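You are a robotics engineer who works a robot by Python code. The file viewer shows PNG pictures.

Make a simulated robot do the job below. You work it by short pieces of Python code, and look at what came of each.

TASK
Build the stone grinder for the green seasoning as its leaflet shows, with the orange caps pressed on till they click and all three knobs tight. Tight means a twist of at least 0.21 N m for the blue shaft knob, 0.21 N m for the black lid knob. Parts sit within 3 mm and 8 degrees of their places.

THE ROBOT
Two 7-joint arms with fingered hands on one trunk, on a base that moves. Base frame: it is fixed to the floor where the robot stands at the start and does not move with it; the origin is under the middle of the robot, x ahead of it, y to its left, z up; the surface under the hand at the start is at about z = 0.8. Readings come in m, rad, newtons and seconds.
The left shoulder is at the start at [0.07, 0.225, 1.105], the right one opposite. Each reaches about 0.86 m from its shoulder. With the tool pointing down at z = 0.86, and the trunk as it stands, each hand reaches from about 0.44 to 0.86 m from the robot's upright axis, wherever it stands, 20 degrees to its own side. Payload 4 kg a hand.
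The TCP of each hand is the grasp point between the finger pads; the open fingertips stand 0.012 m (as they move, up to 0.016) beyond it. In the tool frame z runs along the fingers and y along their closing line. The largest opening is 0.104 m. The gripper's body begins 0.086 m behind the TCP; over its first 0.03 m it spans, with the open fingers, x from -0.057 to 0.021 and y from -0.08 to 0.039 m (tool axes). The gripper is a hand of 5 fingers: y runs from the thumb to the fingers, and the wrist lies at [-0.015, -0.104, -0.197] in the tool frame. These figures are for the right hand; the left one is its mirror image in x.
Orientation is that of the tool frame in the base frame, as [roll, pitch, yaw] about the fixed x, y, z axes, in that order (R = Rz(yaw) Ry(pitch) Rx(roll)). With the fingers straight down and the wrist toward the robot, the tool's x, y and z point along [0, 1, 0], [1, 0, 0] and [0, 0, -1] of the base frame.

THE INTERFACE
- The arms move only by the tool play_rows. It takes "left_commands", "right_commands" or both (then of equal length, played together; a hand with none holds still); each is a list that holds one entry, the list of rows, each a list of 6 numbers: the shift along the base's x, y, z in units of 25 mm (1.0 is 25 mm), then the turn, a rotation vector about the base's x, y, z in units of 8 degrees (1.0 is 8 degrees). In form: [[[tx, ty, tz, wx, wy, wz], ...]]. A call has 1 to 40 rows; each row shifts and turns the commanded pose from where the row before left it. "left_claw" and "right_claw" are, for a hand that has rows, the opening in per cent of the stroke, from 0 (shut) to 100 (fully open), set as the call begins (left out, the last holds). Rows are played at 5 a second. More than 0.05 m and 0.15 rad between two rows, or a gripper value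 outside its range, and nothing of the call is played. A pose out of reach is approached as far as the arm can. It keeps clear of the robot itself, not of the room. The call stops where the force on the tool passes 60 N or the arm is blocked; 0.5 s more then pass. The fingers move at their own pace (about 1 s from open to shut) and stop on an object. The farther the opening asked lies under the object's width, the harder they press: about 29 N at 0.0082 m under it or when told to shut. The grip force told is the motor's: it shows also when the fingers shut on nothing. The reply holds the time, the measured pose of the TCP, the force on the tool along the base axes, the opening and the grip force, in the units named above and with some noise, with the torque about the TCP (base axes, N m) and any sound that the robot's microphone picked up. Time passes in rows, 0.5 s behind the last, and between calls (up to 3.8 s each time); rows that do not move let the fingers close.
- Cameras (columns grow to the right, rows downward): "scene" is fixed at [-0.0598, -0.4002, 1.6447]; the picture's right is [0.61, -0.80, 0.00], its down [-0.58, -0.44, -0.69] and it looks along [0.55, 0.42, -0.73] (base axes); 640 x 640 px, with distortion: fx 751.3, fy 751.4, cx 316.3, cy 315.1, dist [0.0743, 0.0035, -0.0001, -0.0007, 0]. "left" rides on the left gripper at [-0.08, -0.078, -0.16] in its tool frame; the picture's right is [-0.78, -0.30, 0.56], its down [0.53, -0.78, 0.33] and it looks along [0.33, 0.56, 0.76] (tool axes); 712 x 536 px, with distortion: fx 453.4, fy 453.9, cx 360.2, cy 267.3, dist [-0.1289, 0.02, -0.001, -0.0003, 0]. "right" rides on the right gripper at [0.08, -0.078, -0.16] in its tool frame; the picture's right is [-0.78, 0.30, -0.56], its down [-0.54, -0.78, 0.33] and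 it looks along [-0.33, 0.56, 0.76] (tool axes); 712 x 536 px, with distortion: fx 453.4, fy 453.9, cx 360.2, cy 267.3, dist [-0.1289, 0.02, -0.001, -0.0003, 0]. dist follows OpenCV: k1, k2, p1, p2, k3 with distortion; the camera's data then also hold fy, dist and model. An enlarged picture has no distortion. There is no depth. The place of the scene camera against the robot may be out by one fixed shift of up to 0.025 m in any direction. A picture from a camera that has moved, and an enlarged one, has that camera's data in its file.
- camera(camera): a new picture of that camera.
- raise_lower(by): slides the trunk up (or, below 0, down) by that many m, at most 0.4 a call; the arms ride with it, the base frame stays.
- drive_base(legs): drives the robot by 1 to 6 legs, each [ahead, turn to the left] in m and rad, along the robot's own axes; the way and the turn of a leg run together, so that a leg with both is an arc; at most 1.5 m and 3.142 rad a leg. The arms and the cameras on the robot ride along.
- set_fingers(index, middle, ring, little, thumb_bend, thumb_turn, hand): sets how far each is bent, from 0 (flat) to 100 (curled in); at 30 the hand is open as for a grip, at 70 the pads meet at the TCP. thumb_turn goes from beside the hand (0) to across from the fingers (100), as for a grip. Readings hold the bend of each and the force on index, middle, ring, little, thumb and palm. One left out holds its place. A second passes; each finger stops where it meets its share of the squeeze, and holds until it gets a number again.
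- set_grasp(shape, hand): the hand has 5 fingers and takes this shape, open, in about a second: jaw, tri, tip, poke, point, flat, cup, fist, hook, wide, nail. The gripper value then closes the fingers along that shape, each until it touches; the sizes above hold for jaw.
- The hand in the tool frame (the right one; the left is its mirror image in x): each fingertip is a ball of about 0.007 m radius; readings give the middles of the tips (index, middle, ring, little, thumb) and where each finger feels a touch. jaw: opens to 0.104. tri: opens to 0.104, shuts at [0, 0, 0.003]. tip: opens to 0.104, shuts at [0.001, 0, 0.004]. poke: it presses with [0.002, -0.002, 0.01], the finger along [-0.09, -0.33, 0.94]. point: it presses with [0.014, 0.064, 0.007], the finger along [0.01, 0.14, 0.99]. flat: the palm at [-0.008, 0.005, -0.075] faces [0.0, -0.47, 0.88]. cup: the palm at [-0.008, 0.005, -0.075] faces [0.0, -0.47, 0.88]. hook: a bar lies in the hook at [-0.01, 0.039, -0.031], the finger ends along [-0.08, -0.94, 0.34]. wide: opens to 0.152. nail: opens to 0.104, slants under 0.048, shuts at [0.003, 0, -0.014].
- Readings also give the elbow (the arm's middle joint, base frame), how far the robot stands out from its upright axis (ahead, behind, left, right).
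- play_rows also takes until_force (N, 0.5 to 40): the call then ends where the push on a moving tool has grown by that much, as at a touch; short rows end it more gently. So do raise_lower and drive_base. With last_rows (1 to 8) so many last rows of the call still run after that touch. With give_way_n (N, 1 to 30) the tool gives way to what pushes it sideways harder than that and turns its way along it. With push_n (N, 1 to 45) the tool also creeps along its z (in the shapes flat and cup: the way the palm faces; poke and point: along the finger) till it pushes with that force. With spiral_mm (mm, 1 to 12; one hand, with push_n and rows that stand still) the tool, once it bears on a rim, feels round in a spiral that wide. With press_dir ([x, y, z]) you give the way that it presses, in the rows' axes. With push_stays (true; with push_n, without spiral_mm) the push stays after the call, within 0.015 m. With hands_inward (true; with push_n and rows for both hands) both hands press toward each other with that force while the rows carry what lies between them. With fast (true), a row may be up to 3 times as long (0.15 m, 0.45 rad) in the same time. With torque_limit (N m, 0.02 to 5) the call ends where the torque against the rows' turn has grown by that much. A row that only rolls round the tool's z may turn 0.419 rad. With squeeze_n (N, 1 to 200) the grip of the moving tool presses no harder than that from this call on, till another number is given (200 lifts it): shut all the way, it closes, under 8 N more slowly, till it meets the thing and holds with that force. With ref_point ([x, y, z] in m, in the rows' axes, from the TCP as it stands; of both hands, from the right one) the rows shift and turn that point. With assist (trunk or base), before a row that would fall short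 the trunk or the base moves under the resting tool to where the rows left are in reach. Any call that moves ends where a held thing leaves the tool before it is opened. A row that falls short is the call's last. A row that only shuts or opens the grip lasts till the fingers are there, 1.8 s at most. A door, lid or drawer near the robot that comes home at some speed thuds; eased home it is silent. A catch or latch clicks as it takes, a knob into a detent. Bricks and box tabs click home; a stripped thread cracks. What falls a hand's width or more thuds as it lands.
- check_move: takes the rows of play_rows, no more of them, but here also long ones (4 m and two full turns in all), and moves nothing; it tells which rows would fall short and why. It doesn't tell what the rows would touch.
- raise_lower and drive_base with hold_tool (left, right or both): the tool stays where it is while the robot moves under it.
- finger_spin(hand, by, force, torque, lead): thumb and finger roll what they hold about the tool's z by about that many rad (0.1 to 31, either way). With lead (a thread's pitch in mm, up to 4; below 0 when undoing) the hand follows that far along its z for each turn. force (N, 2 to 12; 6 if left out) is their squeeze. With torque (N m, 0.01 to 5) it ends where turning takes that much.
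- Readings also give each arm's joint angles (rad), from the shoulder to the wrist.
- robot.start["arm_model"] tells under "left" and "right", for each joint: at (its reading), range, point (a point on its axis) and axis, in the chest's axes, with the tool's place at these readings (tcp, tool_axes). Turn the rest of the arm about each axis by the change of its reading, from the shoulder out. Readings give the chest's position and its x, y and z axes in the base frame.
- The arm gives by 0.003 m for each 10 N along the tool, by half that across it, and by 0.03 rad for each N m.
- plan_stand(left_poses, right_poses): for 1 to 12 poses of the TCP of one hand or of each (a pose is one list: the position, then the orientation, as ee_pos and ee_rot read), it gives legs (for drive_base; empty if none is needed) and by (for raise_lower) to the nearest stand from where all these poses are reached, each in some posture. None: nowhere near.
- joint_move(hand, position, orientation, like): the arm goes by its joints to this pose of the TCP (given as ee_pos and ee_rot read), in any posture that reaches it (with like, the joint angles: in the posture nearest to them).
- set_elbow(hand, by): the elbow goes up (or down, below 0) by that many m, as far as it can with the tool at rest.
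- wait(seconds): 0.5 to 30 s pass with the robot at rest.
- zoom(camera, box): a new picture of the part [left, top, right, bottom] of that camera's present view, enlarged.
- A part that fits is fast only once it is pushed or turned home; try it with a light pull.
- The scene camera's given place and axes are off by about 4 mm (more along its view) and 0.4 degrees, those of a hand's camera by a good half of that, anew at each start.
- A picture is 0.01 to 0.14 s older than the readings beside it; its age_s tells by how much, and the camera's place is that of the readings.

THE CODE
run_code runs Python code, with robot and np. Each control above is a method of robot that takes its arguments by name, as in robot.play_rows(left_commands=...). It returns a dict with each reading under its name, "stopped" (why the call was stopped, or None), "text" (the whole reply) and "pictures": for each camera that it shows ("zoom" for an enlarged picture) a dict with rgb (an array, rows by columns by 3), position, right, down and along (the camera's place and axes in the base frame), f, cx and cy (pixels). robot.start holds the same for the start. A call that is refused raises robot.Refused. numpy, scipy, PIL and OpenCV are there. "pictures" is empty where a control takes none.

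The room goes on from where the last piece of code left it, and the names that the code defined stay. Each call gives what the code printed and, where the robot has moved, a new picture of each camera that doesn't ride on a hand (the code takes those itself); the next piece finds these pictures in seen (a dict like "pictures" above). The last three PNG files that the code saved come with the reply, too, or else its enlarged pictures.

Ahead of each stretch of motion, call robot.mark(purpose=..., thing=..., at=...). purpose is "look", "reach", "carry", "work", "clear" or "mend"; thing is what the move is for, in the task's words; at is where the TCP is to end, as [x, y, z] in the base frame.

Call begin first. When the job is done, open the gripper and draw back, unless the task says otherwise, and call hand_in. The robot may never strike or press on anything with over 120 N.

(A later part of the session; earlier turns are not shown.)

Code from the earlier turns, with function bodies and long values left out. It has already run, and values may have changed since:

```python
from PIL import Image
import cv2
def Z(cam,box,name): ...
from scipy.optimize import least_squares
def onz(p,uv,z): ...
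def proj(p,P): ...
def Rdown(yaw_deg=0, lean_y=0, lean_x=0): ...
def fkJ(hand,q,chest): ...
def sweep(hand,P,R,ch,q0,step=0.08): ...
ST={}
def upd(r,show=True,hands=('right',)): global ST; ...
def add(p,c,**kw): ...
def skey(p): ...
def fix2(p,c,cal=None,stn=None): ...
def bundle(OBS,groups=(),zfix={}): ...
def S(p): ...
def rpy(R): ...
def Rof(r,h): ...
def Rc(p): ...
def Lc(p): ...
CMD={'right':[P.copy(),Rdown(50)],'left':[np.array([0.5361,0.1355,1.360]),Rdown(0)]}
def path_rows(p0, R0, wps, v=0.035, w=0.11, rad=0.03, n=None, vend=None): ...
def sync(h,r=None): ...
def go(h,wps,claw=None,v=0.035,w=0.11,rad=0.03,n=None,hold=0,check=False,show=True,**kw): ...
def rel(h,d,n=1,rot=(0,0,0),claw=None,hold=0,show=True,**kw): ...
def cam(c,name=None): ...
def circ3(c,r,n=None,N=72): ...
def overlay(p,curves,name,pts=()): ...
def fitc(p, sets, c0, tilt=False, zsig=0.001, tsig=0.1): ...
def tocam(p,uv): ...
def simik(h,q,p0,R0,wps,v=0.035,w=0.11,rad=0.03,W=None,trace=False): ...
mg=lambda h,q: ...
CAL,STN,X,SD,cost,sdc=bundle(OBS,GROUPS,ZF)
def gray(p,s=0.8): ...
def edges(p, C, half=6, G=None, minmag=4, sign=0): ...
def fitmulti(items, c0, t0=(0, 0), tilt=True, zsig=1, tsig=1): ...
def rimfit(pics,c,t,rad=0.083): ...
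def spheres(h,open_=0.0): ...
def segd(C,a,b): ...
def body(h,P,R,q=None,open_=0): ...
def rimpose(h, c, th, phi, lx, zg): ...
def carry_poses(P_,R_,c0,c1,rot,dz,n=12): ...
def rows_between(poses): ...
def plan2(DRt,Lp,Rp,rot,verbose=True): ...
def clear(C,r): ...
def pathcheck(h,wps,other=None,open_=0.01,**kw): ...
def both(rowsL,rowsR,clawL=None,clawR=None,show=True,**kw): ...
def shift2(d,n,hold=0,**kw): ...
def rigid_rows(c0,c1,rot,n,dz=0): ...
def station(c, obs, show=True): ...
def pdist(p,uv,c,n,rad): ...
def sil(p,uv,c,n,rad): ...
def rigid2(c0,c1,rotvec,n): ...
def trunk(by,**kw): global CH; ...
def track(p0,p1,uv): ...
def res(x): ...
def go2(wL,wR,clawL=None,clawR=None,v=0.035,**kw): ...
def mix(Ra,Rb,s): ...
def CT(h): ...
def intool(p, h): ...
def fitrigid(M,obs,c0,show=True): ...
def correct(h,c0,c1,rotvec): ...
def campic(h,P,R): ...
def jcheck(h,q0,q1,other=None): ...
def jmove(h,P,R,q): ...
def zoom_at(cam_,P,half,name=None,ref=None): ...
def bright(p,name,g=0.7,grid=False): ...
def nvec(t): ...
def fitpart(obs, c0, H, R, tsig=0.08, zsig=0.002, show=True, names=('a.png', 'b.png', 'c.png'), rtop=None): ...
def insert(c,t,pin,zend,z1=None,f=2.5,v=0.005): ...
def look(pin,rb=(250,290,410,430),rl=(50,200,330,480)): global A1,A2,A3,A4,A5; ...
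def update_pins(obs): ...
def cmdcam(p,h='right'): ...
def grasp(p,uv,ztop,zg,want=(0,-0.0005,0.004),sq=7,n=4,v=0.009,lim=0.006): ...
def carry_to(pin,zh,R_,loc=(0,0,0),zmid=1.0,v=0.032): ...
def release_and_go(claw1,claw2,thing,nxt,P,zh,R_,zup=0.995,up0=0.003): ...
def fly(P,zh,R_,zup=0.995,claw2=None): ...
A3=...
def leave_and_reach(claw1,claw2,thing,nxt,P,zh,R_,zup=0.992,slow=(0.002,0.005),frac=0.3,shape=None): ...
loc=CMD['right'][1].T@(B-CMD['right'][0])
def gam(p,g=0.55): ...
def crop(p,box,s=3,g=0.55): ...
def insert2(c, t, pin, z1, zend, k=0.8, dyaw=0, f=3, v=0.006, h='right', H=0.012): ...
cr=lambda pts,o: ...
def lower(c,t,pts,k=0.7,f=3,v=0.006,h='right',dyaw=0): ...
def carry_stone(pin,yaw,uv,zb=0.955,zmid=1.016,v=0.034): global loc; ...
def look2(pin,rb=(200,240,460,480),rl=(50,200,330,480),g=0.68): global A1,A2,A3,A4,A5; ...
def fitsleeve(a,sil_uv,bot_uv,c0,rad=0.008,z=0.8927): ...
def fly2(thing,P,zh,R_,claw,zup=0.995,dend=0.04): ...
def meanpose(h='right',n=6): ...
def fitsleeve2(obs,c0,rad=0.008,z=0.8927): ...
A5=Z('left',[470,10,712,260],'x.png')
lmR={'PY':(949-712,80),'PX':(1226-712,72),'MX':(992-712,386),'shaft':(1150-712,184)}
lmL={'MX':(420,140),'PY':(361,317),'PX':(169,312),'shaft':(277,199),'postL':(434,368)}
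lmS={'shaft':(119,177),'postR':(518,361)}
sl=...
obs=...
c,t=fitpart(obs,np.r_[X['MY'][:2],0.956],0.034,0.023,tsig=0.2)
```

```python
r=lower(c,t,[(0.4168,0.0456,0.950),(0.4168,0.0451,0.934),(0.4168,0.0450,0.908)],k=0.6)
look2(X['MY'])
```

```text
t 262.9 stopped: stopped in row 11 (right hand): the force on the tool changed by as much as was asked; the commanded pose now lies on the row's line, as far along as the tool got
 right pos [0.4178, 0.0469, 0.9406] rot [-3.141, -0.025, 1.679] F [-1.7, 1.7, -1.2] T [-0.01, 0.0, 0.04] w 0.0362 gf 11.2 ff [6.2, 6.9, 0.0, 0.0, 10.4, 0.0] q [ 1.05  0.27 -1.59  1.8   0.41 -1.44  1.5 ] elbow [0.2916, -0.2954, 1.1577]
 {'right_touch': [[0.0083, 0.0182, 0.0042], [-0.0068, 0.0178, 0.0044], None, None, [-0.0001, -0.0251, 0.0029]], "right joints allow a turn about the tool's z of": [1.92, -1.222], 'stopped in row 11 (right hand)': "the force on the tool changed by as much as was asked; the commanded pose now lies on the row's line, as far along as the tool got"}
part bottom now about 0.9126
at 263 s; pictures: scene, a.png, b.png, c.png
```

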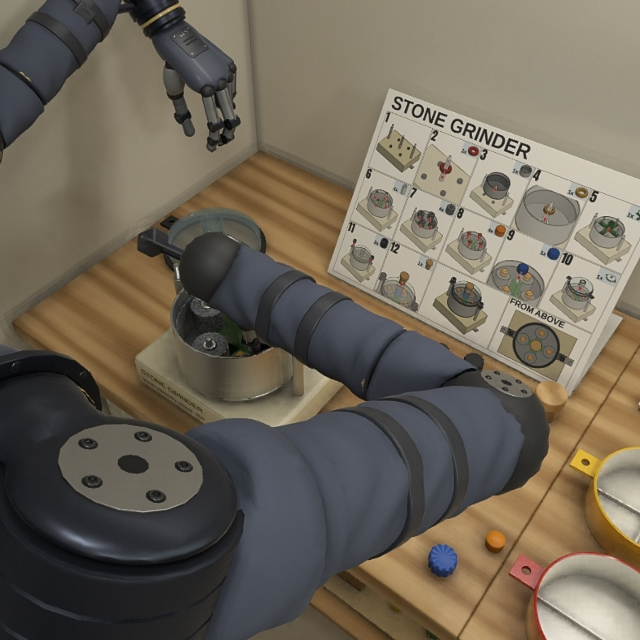

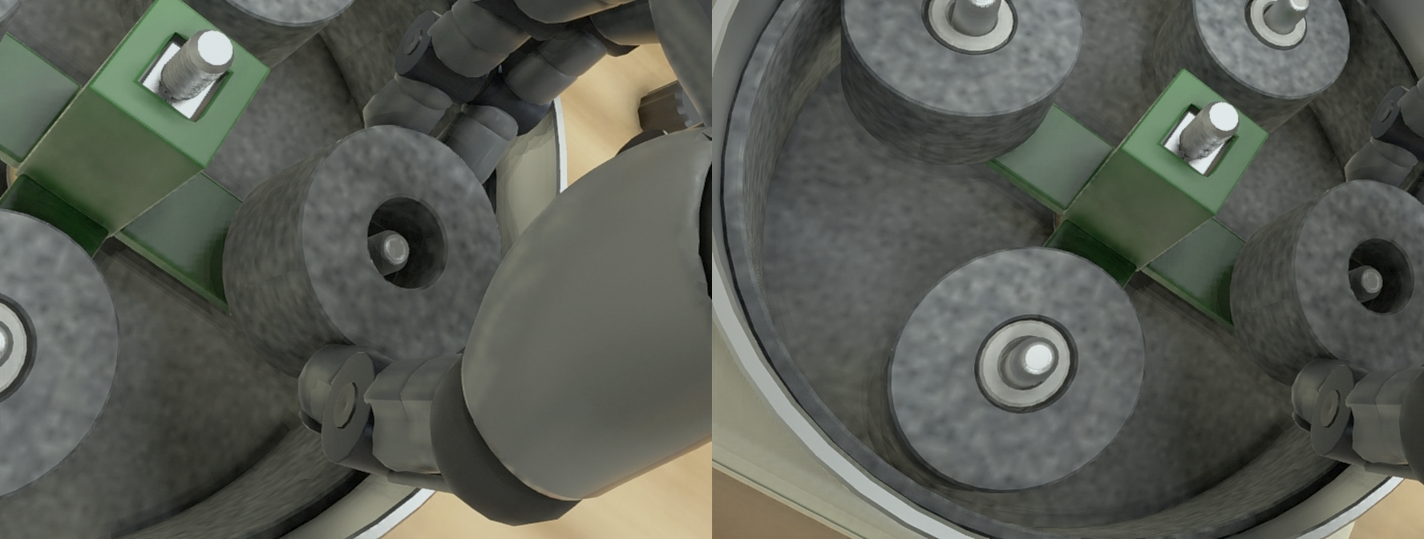

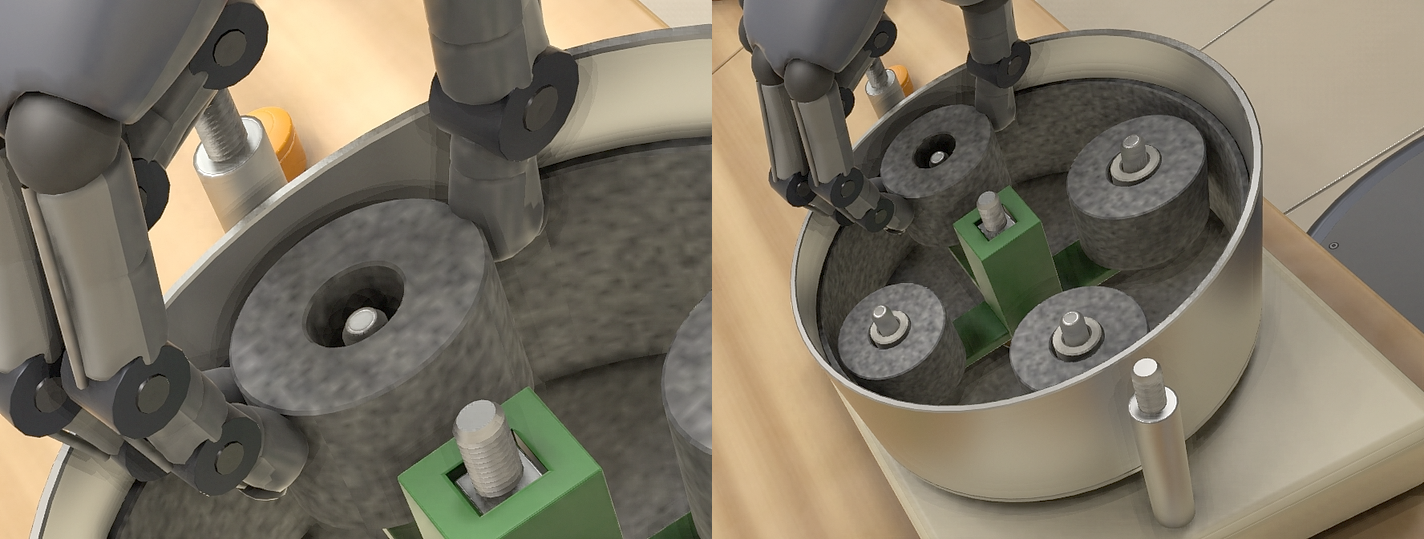

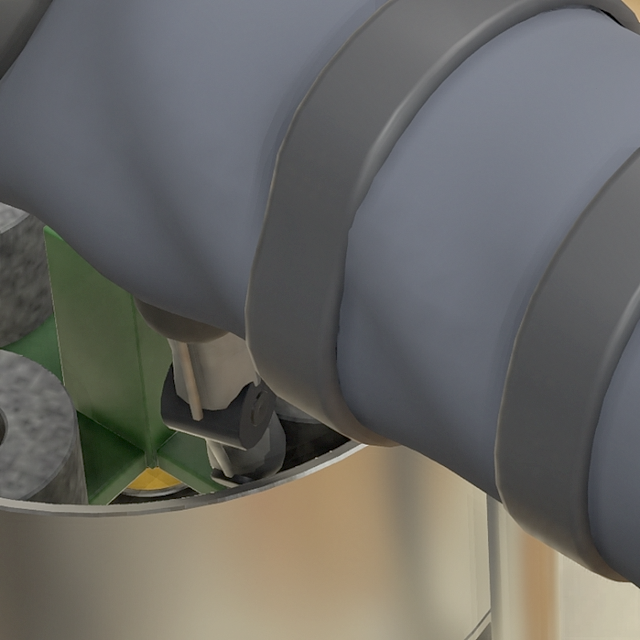

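```python
SC=Z('scene',[410,475,530,595],'a.png'); LC=zoom_at('left',np.array([0.39,-0.24,0.81]),45,'b.png'); Z('scene',[500,245,545,280],'c.png') if False else None
LL=Z('scene',[490,213,520,243],'c.png')
```

```text
at 263 s; pictures: a.png, b.png, c.png
```

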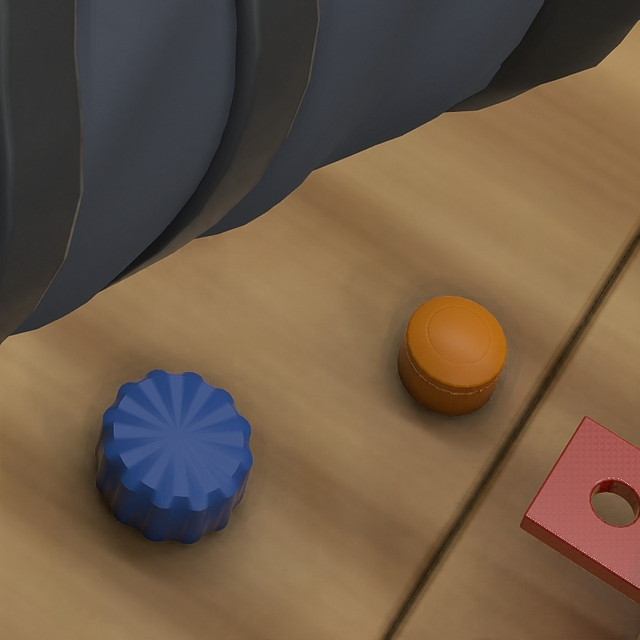

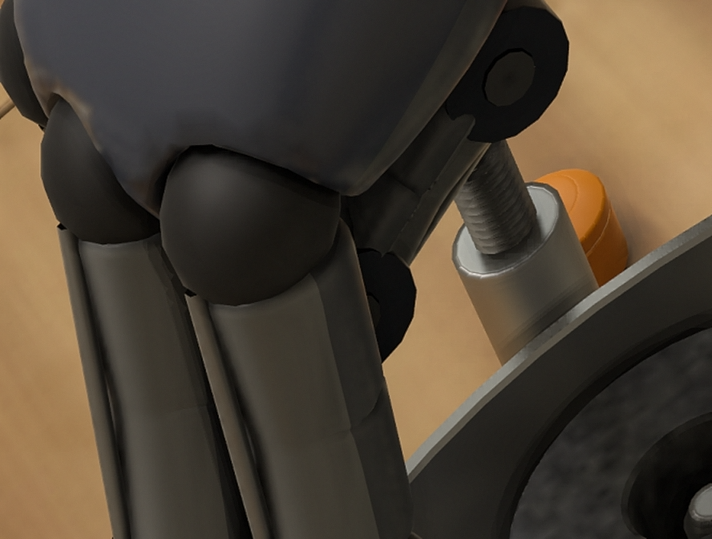

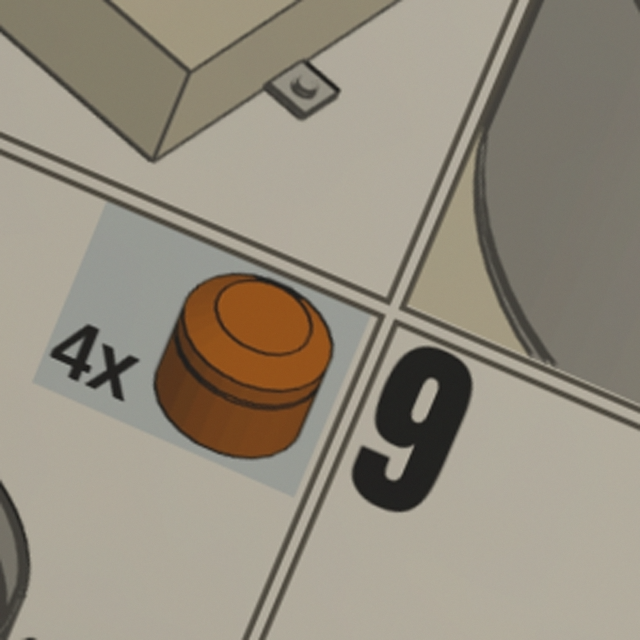

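```python
a=S(SC)
def fitcyl(a,topc,shoulder,bot,c0,R0,H0,dz=0.002):
    def res(x):
        c=np.r_[x[:2],0.8]; return np.r_[proj(a,c+[0,0,x[3]])[0]-topc,pdist(a,shoulder,c+[0,0,x[3]-dz],(0,0),x[2]),pdist(a,bot,c,(0,0),x[2])]
    s=least_squares(res,np.r_[c0,R0,H0],x_scale=0.001); print(s.x,s.fun.round(1)); return s.x
x=fitcyl(a,(458,335),[(405,340),(508,348),(455,295),(455,388)],[(400,372),(420,405),(450,415),(485,402)],(0.41,-0.302),0.0108,0.015); X['cap4']=np.r_[x[:2],0.8+x[3]]
x=fitcyl(a,(177,434),[(103,420),(252,460),(165,370),(185,508)],[(100,490),(125,522),(165,543),(195,542),(225,525)],(0.352,-0.266),0.016,0.021)
print(pathcheck('right',[(np.r_[CMD['right'][0][:2],1.0],None),(np.r_[0.41,-0.2,1.0],Rdown(15)),(np.r_[0.41,-0.302,0.86],None),(np.r_[0.41,-0.302,0.813],None)]))
```

```text
[ 0.4125 -0.3031  0.0112  0.0147] [-0.2  1.4  0.7  0.5 -0.2  1.  -2.2  1.4  0.5 -1.5]
[ 0.3533 -0.2663  0.0161  0.0184] [ 1.7  0.   0.9  0.7 -0.7 -1.2 -0.3 -1.9  0.8  1.   0.4]
({'wall': 0.317, 'pL': 0.139, 'pR': 0.02, 'sh': 0.039, 'margin': 0.32, 'err': -0.0003}, array([ 0.79,  1.1 , -1.59,  1.72,  0.31, -0.49,  1.12]), array([ 0.13 , -0.509,  1.199]), 18)
at 263 s; pictures: none, as the robot has not moved
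```

```python
r=leave_and_reach(46,37,'stone roller','orange cap',X['cap4'],0.840,Rdown(15),zup=1.0,slow=(0.002,0.005))
H1=Z('right',[250,290,410,430],'x.png'); A5=Z('left',[470,10,712,260],'x.png')
Image.fromarray(np.hstack([gam(H1,0.75),gam(A5,0.75)])).save('a.png'); HW=cam('right','b.png')
```

```text
({'wall': 0.317, 'pL': 0.139, 'pR': 0.034, 'sh': 0.05, 'margin': 0.33, 'err': -0.0003}, array([ 0.84,  1.14, -1.59,  1.79,  0.4 , -0.52,  1.05]), array([ 0.126, -0.516,  1.214]), 18)
t 264.8 stopped: None
 right pos [0.4164, 0.0007, 1.0046] rot [-3.139, -0.025, 1.715] F [-0.3, 0.6, 0.6] T [0.0, -0.01, -0.03] w 0.0478 gf 0.0 ff [0.0, 0.0, 0.0, 0.0, 0.1, 0.0] q [ 1.14  0.43 -1.5   2.    0.53 -1.5   1.41] elbow [0.2876, -0.3423, 1.1898]
 {"right joints allow a turn about the tool's z of": [1.745, -4.014]}
t 268.4 stopped: None
 right pos [0.4138, -0.3038, 0.8394] rot [-3.138, 0.002, 1.83] F [-1.0, 0.7, 0.2] T [0.03, 0.0, 0.01] w 0.0378 gf 0.1 ff [0.0, 0.0, 0.0, 0.0, 0.0, 0.0] q [ 0.84  1.13 -1.58  1.78  0.4  -0.53  1.04] elbow [0.1231, -0.5152, 1.214]
 {"right joints allow a turn about the tool's z of": [2.618, -0.349]}
at 268 s; pictures: scene, x.png, a.png, b.png
```

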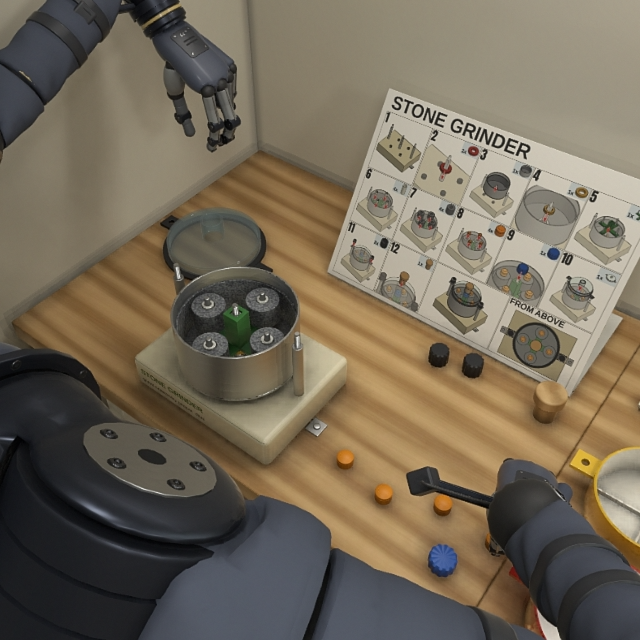

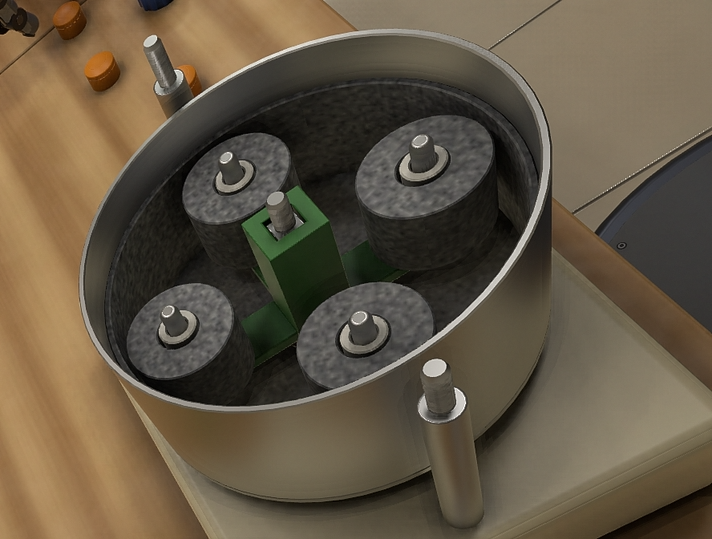

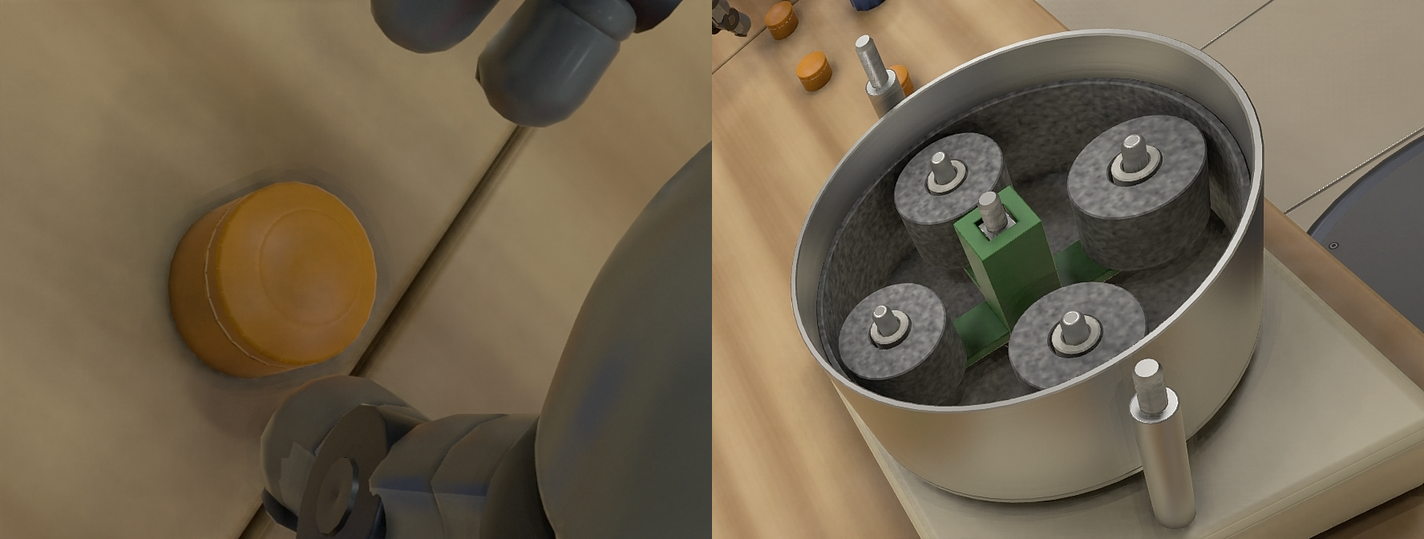

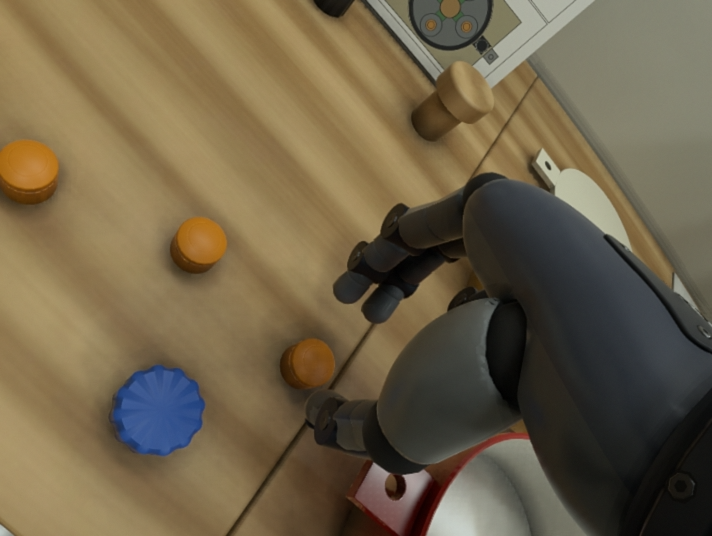

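```python
a=cmdcam(HW)
for k,uv,z in (('cap3',(202,240),0.8147),('cap2',(29,165),0.8147),('blue',(156,408),0.819)):
    try: X[k]=onz(a,uv,z); print(k,X[k])
    except Exception as e: print(e)
PL2=cmdcam(Z('right',[390,40,520,160],'c.png'))
CMD['right'][0]=(CMD['right'][0]+np.array(ST['right_ee_pos'],float))/2
r=grasp(H1,(306,267),0.8147,0.8127,want=(0,0,0.004),sq=10,n=4)
G1=Z('right',[250,290,410,430],'a.png')
```

```text
cap3 [ 0.4125 -0.2282  0.8147]
cap2 [ 0.3805 -0.1622  0.8147]
blue [ 0.3485 -0.2632  0.819 ]
thing at [ 0.4105 -0.3027  0.8147] shift [-0.0027  0.0007]
t 272.0 stopped: None
 right pos [0.4104, -0.3031, 0.8144] rot [-3.138, 0.004, 1.83] F [0.0, 1.1, -0.5] T [-0.03, -0.03, 0.02] w 0.0140 gf 10.0 ff [5.2, 5.3, 0.0, 0.1, 9.5, 0.1] q [ 0.77  1.09 -1.56  1.72  0.32 -0.5   1.09] elbow [0.1295, -0.5053, 1.1948]
 {'right_mean force': [-0.11, 0.01, 0.09], 'right_touch': [[0.0062, 0.0062, 0.003], [-0.0062, 0.0084, 0.0031], None, None, [0.0002, -0.0112, 0.0014]], "right joints allow a turn about the tool's z of": [2.793, -0.349]}
[[0.0089, 0.0109, 0.0036], [-0.008, 0.0118, 0.0036], [-0.0254, -0.0075, -0.0626], [-0.0358, -0.0074, -0.0686], [0.0, -0.0171, 0.0034]]
at 272 s; pictures: scene, c.png, a.png
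```

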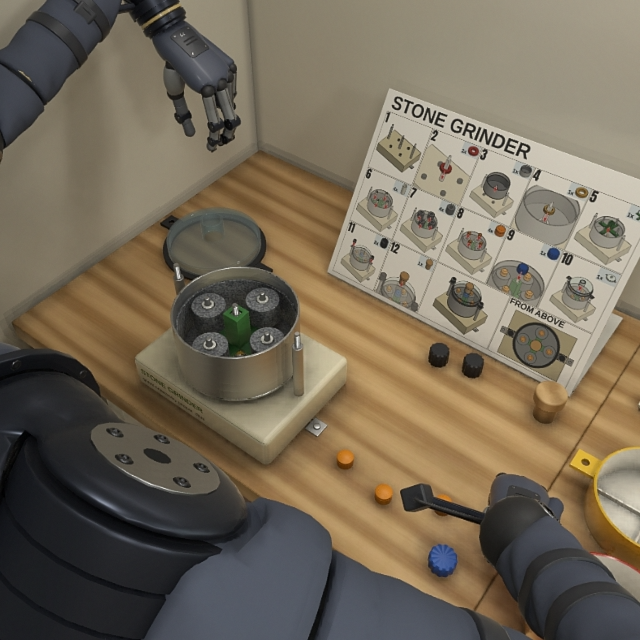

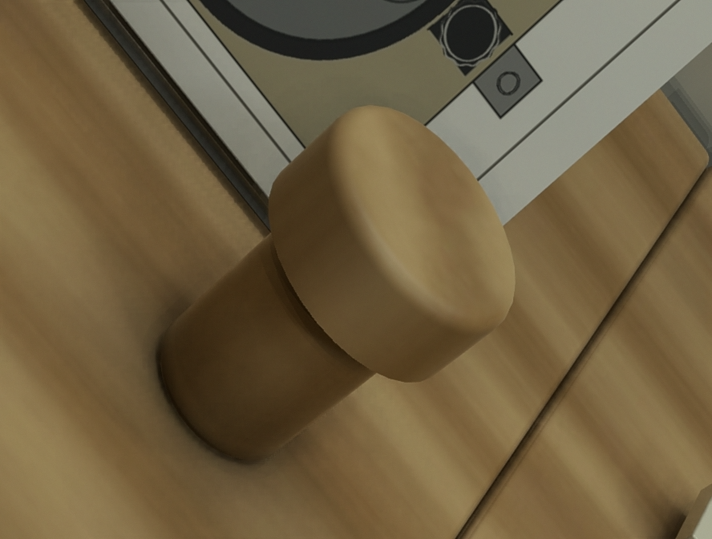

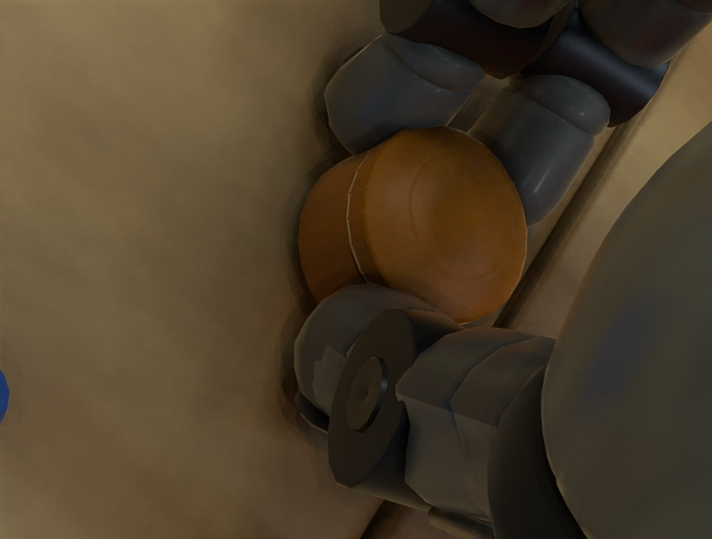

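```python
def carry_part(thing,pin,yaw,uv,ztop,zb,zmid,v=0.034,zend=None,dlift=0.06):
    global loc
    CMD['right'][0]=(CMD['right'][0]+np.array(ST['right_ee_pos'],float))/2
    B=onz(cmdcam(G1),uv,ztop); loc=CMD['right'][1].T@(B-CMD['right'][0]); print(B,loc)
    p0,R0=CMD['right'];R_=Rdown(yaw); hang=p0[2]-0.8
    tgt=np.r_[pin[:2]-(R_@(loc*[1,1,0]))[:2],zb+hang]; u=(tgt-p0)*[1,1,0];u/=np.linalg.norm(u)
    robot.mark(purpose='carry',thing=thing,at=np.r_[tgt[:2],(zend or zb)+hang].round(3).tolist())
    D=np.linalg.norm((tgt-p0)[:2])
    w=[(np.r_[p0[:2],p0[2]+dlift],None),(np.r_[(p0+max(0.005,D-0.19)*u)[:2],zmid-0.002],mix(R0,R_,0.5)),(np.r_[(tgt-0.003*u)[:2],zmid+0.003],R_),(tgt,R_)]
    pc=pathcheck('right',w,open_=0.015,v=v);print(pc)
    assert pc[0]['margin']>0.03 and pc[0]['err']>-0.002 and pc[0]['pR']>0.006
    return go('right',w,v=v,rad=0.025,hold=1)
def look3(pin,rl=(50,200,330,480),g=0.75,hl=45,hs=30):
    global A1,A2,A3,A4,A5
    cam('right');A1=Z('right',[250,290,410,430],'x1.png');A2=Z('right',list(rl),'x2.png')
    A3=zoom_at('left',np.array(pin)+[0,0,0.005],hl);A4=zoom_at('scene',np.array(pin)+[0,0,0.005],hs);A5=Z('left',[470,10,712,260],'x5.png')
    Image.fromarray(np.hstack([gam(A1,g),gam(A2,g)])).save('a.png');Image.fromarray(np.hstack([gam(A3,g),gam(A5,g)])).save('b.png');Image.fromarray(gam(A4,g)).save('c.png')
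r=carry_part('orange cap',X['MY'],10,(459,217),0.8147,0.946,1.0,zend=0.93); look3(X['MY'])
```

```text
[ 0.412  -0.3052  0.8147] [-0.0027  0.0009 -0.0011]
({'wall': 0.318, 'pL': 0.138, 'pR': 0.025, 'sh': 0.044, 'margin': 0.34, 'err': -0.0003}, array([ 1.06,  0.27, -1.54,  1.84,  0.43, -1.47,  1.41]), array([ 0.292, -0.295,  1.16 ]), 17)
t 276.0 stopped: None
 right pos [0.4135, 0.0479, 0.9588] rot [-3.14, 0.002, 1.748] F [-0.1, 0.0, 0.8] T [0.03, 0.01, 0.03] w 0.0138 gf 10.7 ff [5.1, 6.2, 0.1, 0.0, 9.0, 0.0] q [ 1.06  0.27 -1.55  1.84  0.43 -1.47  1.41] elbow [0.2938, -0.2924, 1.1617]
 {'right_touch': [[0.0056, 0.0075, 0.0031], [-0.0056, 0.0079, 0.0026], None, None, [-0.0001, -0.0116, 0.0009]], "right joints allow a turn about the tool's z of": [1.92, -3.84]}
at 276 s; pictures: scene, a.png, b.png, c.png
```

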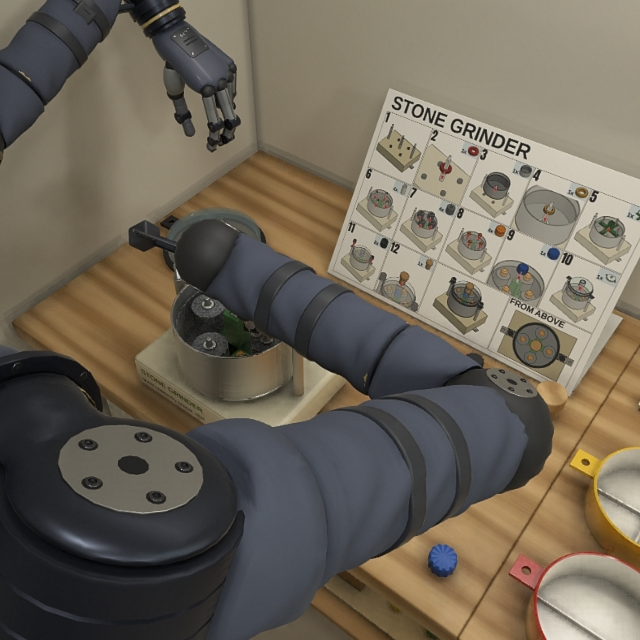

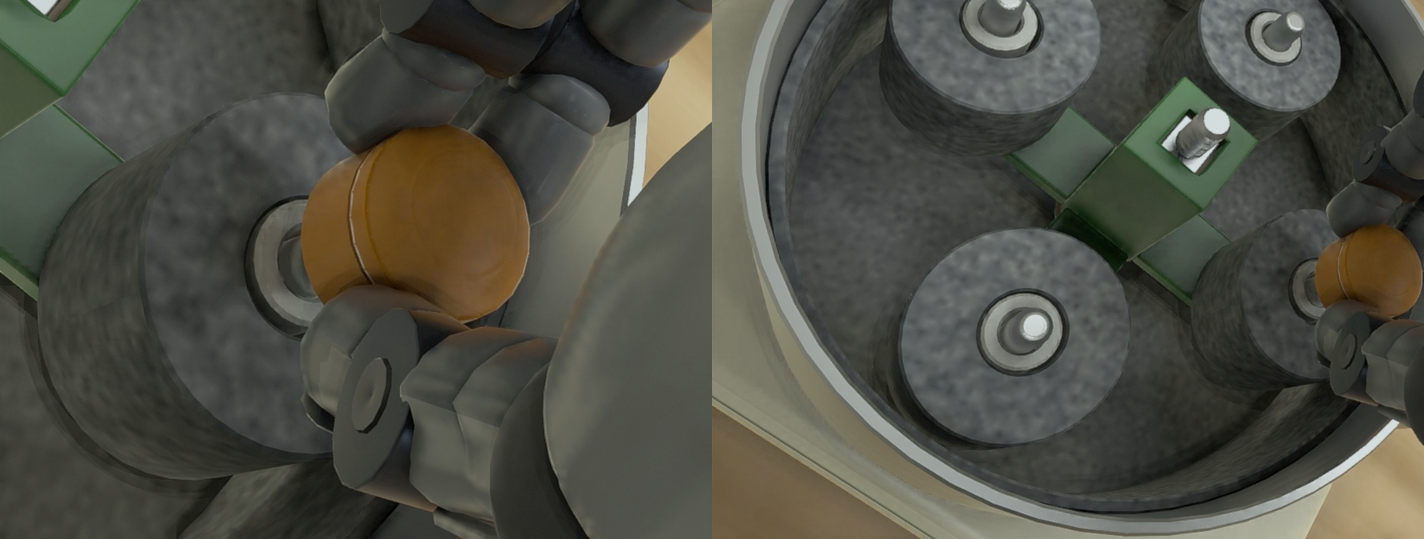

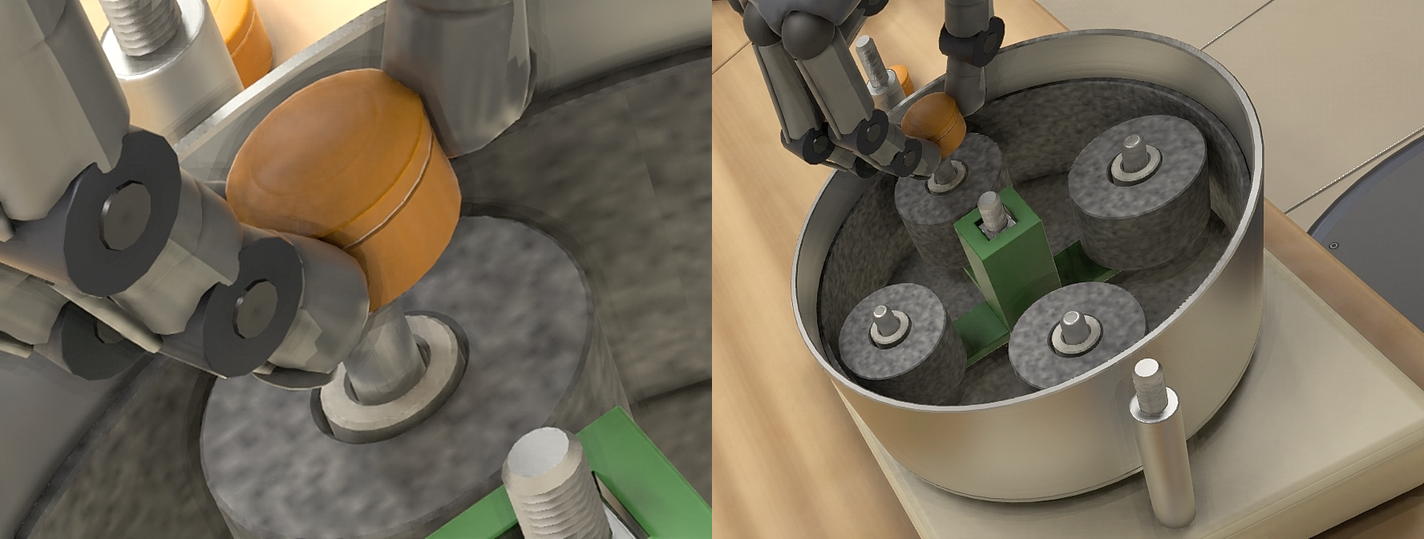

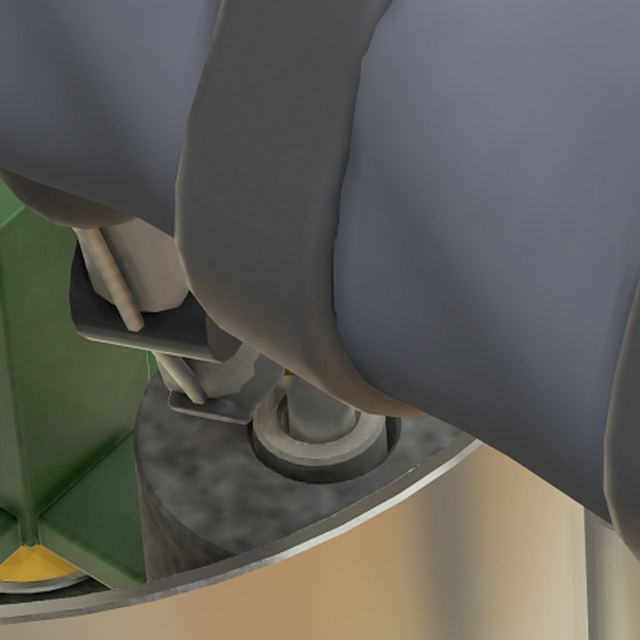

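```python
from PIL import ImageOps
def cropc(p,box,s=3):
    im=Image.fromarray(np.asarray(p['rgb']).astype(np.uint8)).crop(box).resize(((box[2]-box[0])*s,(box[3]-box[1])*s),Image.BICUBIC)
    a=np.asarray(im).astype(float); g=a[...,0]; bl=cv2.GaussianBlur(g,(0,0),12); k=np.clip(1+3*(g-bl)/(bl+10),0.3,2)
    return Image.fromarray(np.clip((a/255)**0.7*255*k[...,None],0,255).astype(np.uint8))
cropc(H1,(150,160,400,400)).save('a.png');cropc(A1,(280,110,550,340)).save('b.png');cropc(A3,(210,50,480,420)).save('c.png')
```

```text
at 276 s; pictures: a.png, b.png, c.png
```

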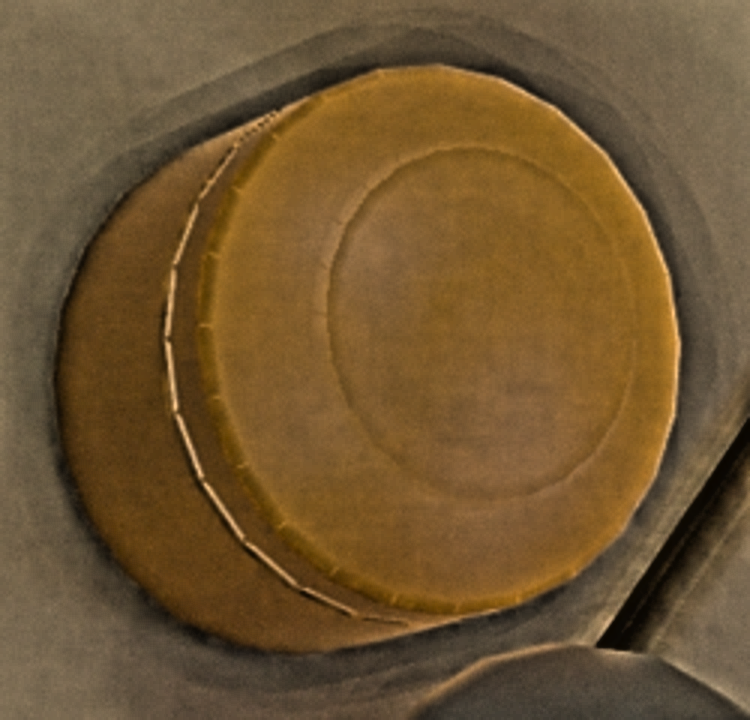

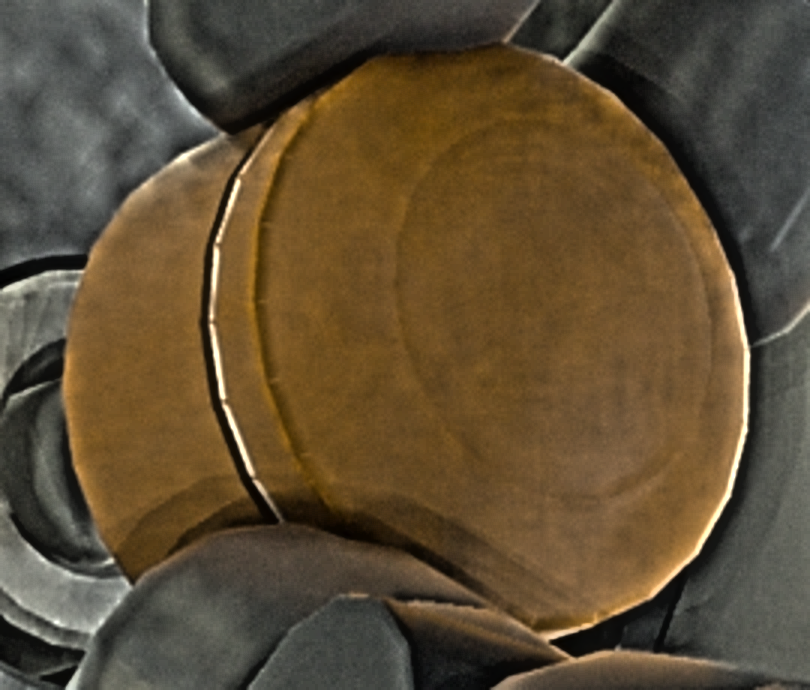

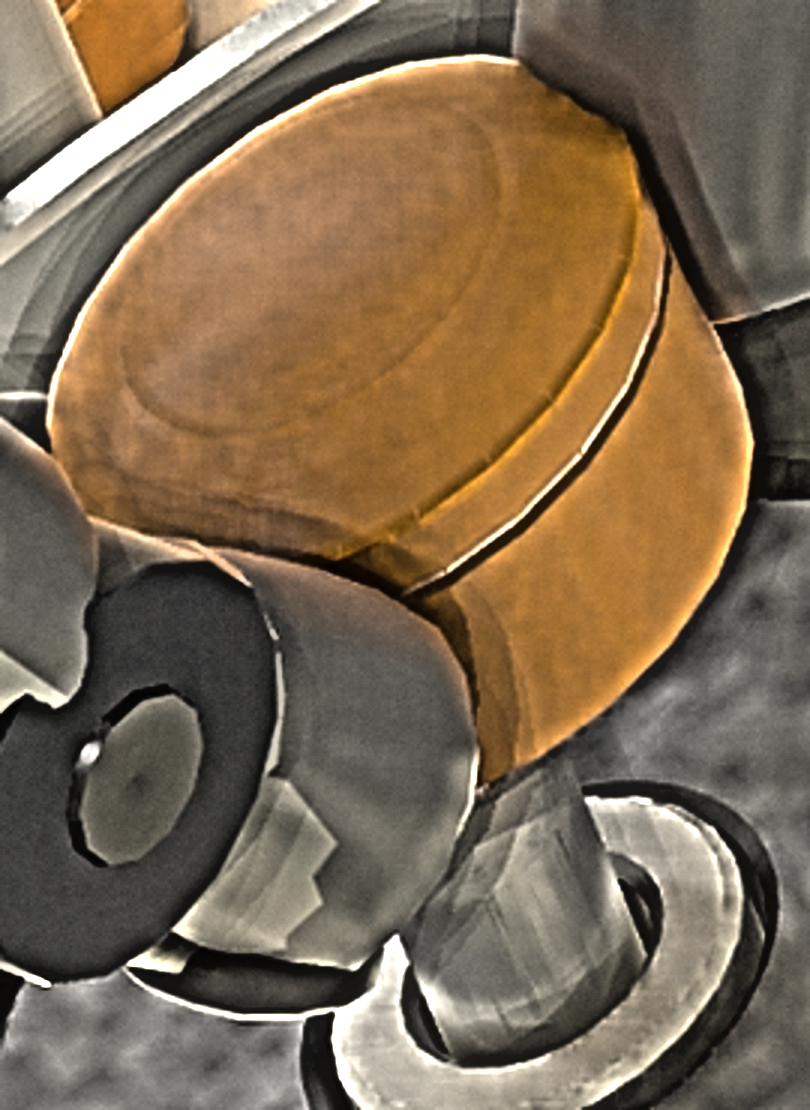

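```python
a=Rc(H1); o=(150,160)
flat=cr([(328,300),(370,190),(470,148),(580,200),(636,320),(600,450),(495,497),(385,445)],o)
sho=cr([(200,300),(235,190),(215,420),(280,530),(400,600),(680,340),(620,170),(480,75),(620,535)],o)
gro=cr([(167,340),(178,260),(210,180),(177,420),(245,543),(350,612)],o)
bot=cr([(56,380),(75,280),(130,195),(85,510),(180,615),(280,652)],o)
def res(x):
    c=np.r_[x[:2],0.8]; R_=x[2]
    return np.r_[pdist(a,flat,c+[0,0,x[3]],(0,0),x[4]),pdist(a,sho,c+[0,0,x[5]],(0,0),R_-0.0001),pdist(a,gro,c+[0,0,x[6]],(0,0),R_),pdist(a,bot,c+[0,0,0.0003],(0,0),R_)]
s=least_squares(res,[0.4105,-0.3027,0.011,0.0147,0.007,0.012,0.009],x_scale=0.001); print(s.x.round(5),s.fun.round(1)); CAP=dict(R=s.x[2],H=s.x[3],rf=s.x[4],zs=s.x[5],zg=s.x[6])
def capobs(flat=None,sho=None,gro=None,bot=None):
    d={}
    if flat: d['top']=(CAP['rf'],flat)
    if sho: d['bot_s']=(CAP['R']-0.0001,sho,CAP['zs'])
    if gro: d['bot_g']=(CAP['R'],gro,CAP['zg'])
    if bot: d['bot']=(CAP['R'],bot,0.0003)
    return d
o1=(280,110);o3=(210,50)
lmR={'PY':(1010-712,2),'PX':(1295-712,21),'MX':(1036-712,326),'shaft':(1217-712,122)}; lmR.pop('PY')
lmL={'MX':(420,140),'PY':(361,317),'PX':(169,312),'shaft':(277,199),'postL':(434,368),'postR':(152,41)}
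update_pins([(A2,'R',lmR),(A5,'L',lmL)])
c,t=fitpart([(A1,'R',capobs(cr([(397,270),(440,155),(520,118),(660,170),(710,340),(600,497),(480,460)],o1),cr([(255,290),(280,165),(280,410),(325,500),(748,380),(715,220),(600,85),(695,555)],o1),cr([(212,320),(225,220),(222,400),(265,495)],o1),cr([(65,380),(90,250),(150,175),(90,520)],o1))),(A2,'R',{'lm':lmR}),(A5,'L',{'lm':lmL}),
  (A3,'L',dict(capobs(cr([(500,190),(470,120),(440,320),(330,405),(220,433),(130,385)],o3),cr([(635,220),(600,330),(500,455),(390,535),(50,420),(110,265),(300,105),(460,57)],o3),cr([(660,290),(620,400),(520,520),(430,580)],o3),cr([(752,450),(720,570),(620,695),(520,765)],o3)),lm={'shaft':(541,454)},cyl=('MY',0.004,cr([(590,820),(635,940),(420,980)],o3))))],np.r_[X['MY'][:2],0.946],CAP['H'],CAP['R'],tsig=0.3)
print(X['MY'])
```

```text
[ 0.4121 -0.3073  0.0111  0.0168  0.007   0.0136  0.0106] [ 0.6  1.2 -0.2 -1.   0.3  1.  -0.7 -1.2  1.  -0.7  1.   0.4 -1.4  0.4  0.6 -0.5  0.6 -0.2 -0.8  0.1  0.4  0.3 -0.   0.3 -0.3 -1.   0.8 -0.4 -0.3]
cross turn 0.1 deg shift [ 0.0001 -0.0001] res [-0.5 -0.2  0.3  0.2 -0.  -0.2  0.8  0.4 -0.4  0.1 -0.1 -0.5 -0.9 -0.6  1.  -0.2 -0.5  1.3]
bottom [0.4136 0.0455 0.9483] tilt [-0.1  3.2] sd [0.15 0.23 0.26] [0.3 0.4]
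  R top [1, 1, 0, 4, -2, -1, 1] | R bot_s [0, 0, 0, 0, -1, 1, -1, 0] | R bot_g [-1, -1, 0, -1] | R bot [0, 0, -1, 2] | R lm [-1, 0, 0, -1, -1, 0] | L lm [0, 0, 0, 0, 0, 0, -1, 0, 1, -1, -1, 1] | L top [1, -1, 1, 0, 0, -2] | L bot_s [-1, 0, 0, 0, -2, 0, 0, 0] | L bot_g [-1, 0, 0, -1] | L bot [-1, 0, 0, -1] | L lm [-1, 0] | L cyl [-1, -1, -1]
[0.4165 0.0451 0.9394]
at 276 s; pictures: none, as the robot has not moved
```

```python
r=lower(c,t,[(0.4165,0.0451,0.9435),(0.4165,0.0451,0.929)],k=1.0,f=4,v=0.004)
print(r['text'][-600:]); look3(X['MY'])
```

```text
t 278.0 stopped: None
 right pos [0.4163, 0.048, 0.9417] rot [3.093, 0.011, 1.746] F [-0.4, -0.1, 1.5] T [0.03, 0.03, -0.03] w 0.0138 gf 9.7 ff [4.8, 6.0, 0.0, 0.0, 9.1, 0.1] q [ 1.03  0.28 -1.6   1.82  0.34 -1.44  1.44] elbow [0.2881, -0.2948, 1.1538]
 {'right_touch': [[0.006, 0.0064, 0.0025], [-0.0063, 0.0076, 0.0027], None, None, [-0.0001, -0.0116, 0.0013]], "right joints allow a turn about the tool's z of": [1.745, -1.222]}
part bottom now about 0.929
.0248, -0.0051, -0.0647], [-0.0368, -0.0045, -0.0711], [-0.0003, -0.0166, 0.002]]
right_touch: [[0.006, 0.0064, 0.0025], [-0.0063, 0.0076, 0.0027], -, -, [-0.0001, -0.0116, 0.0013]]
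right_joint angles: [1.035, 0.276, -1.597, 1.82, 0.339, -1.435, 1.443]
right_elbow: [0.2881, -0.2948, 1.1538]
right joints allow a turn about the tool's z of: [1.745, -1.222]
trunk travel left (down, up): [-0.813, 0.127]
robot x, y, heading: [-0.0587, 0.0012, -0.0]
stands out: [0.679, 0.27, 0.43, 0.349]
chest position: [-0.0611, -0.0007, 1.3185]
chest axes: [[1.0, 0.0, 0.0], [0.0, 1.0, -0.0001], [0.0, 0.0001, 1.0]]
at 278 s; pictures: scene, a.png, b.png, c.png
```

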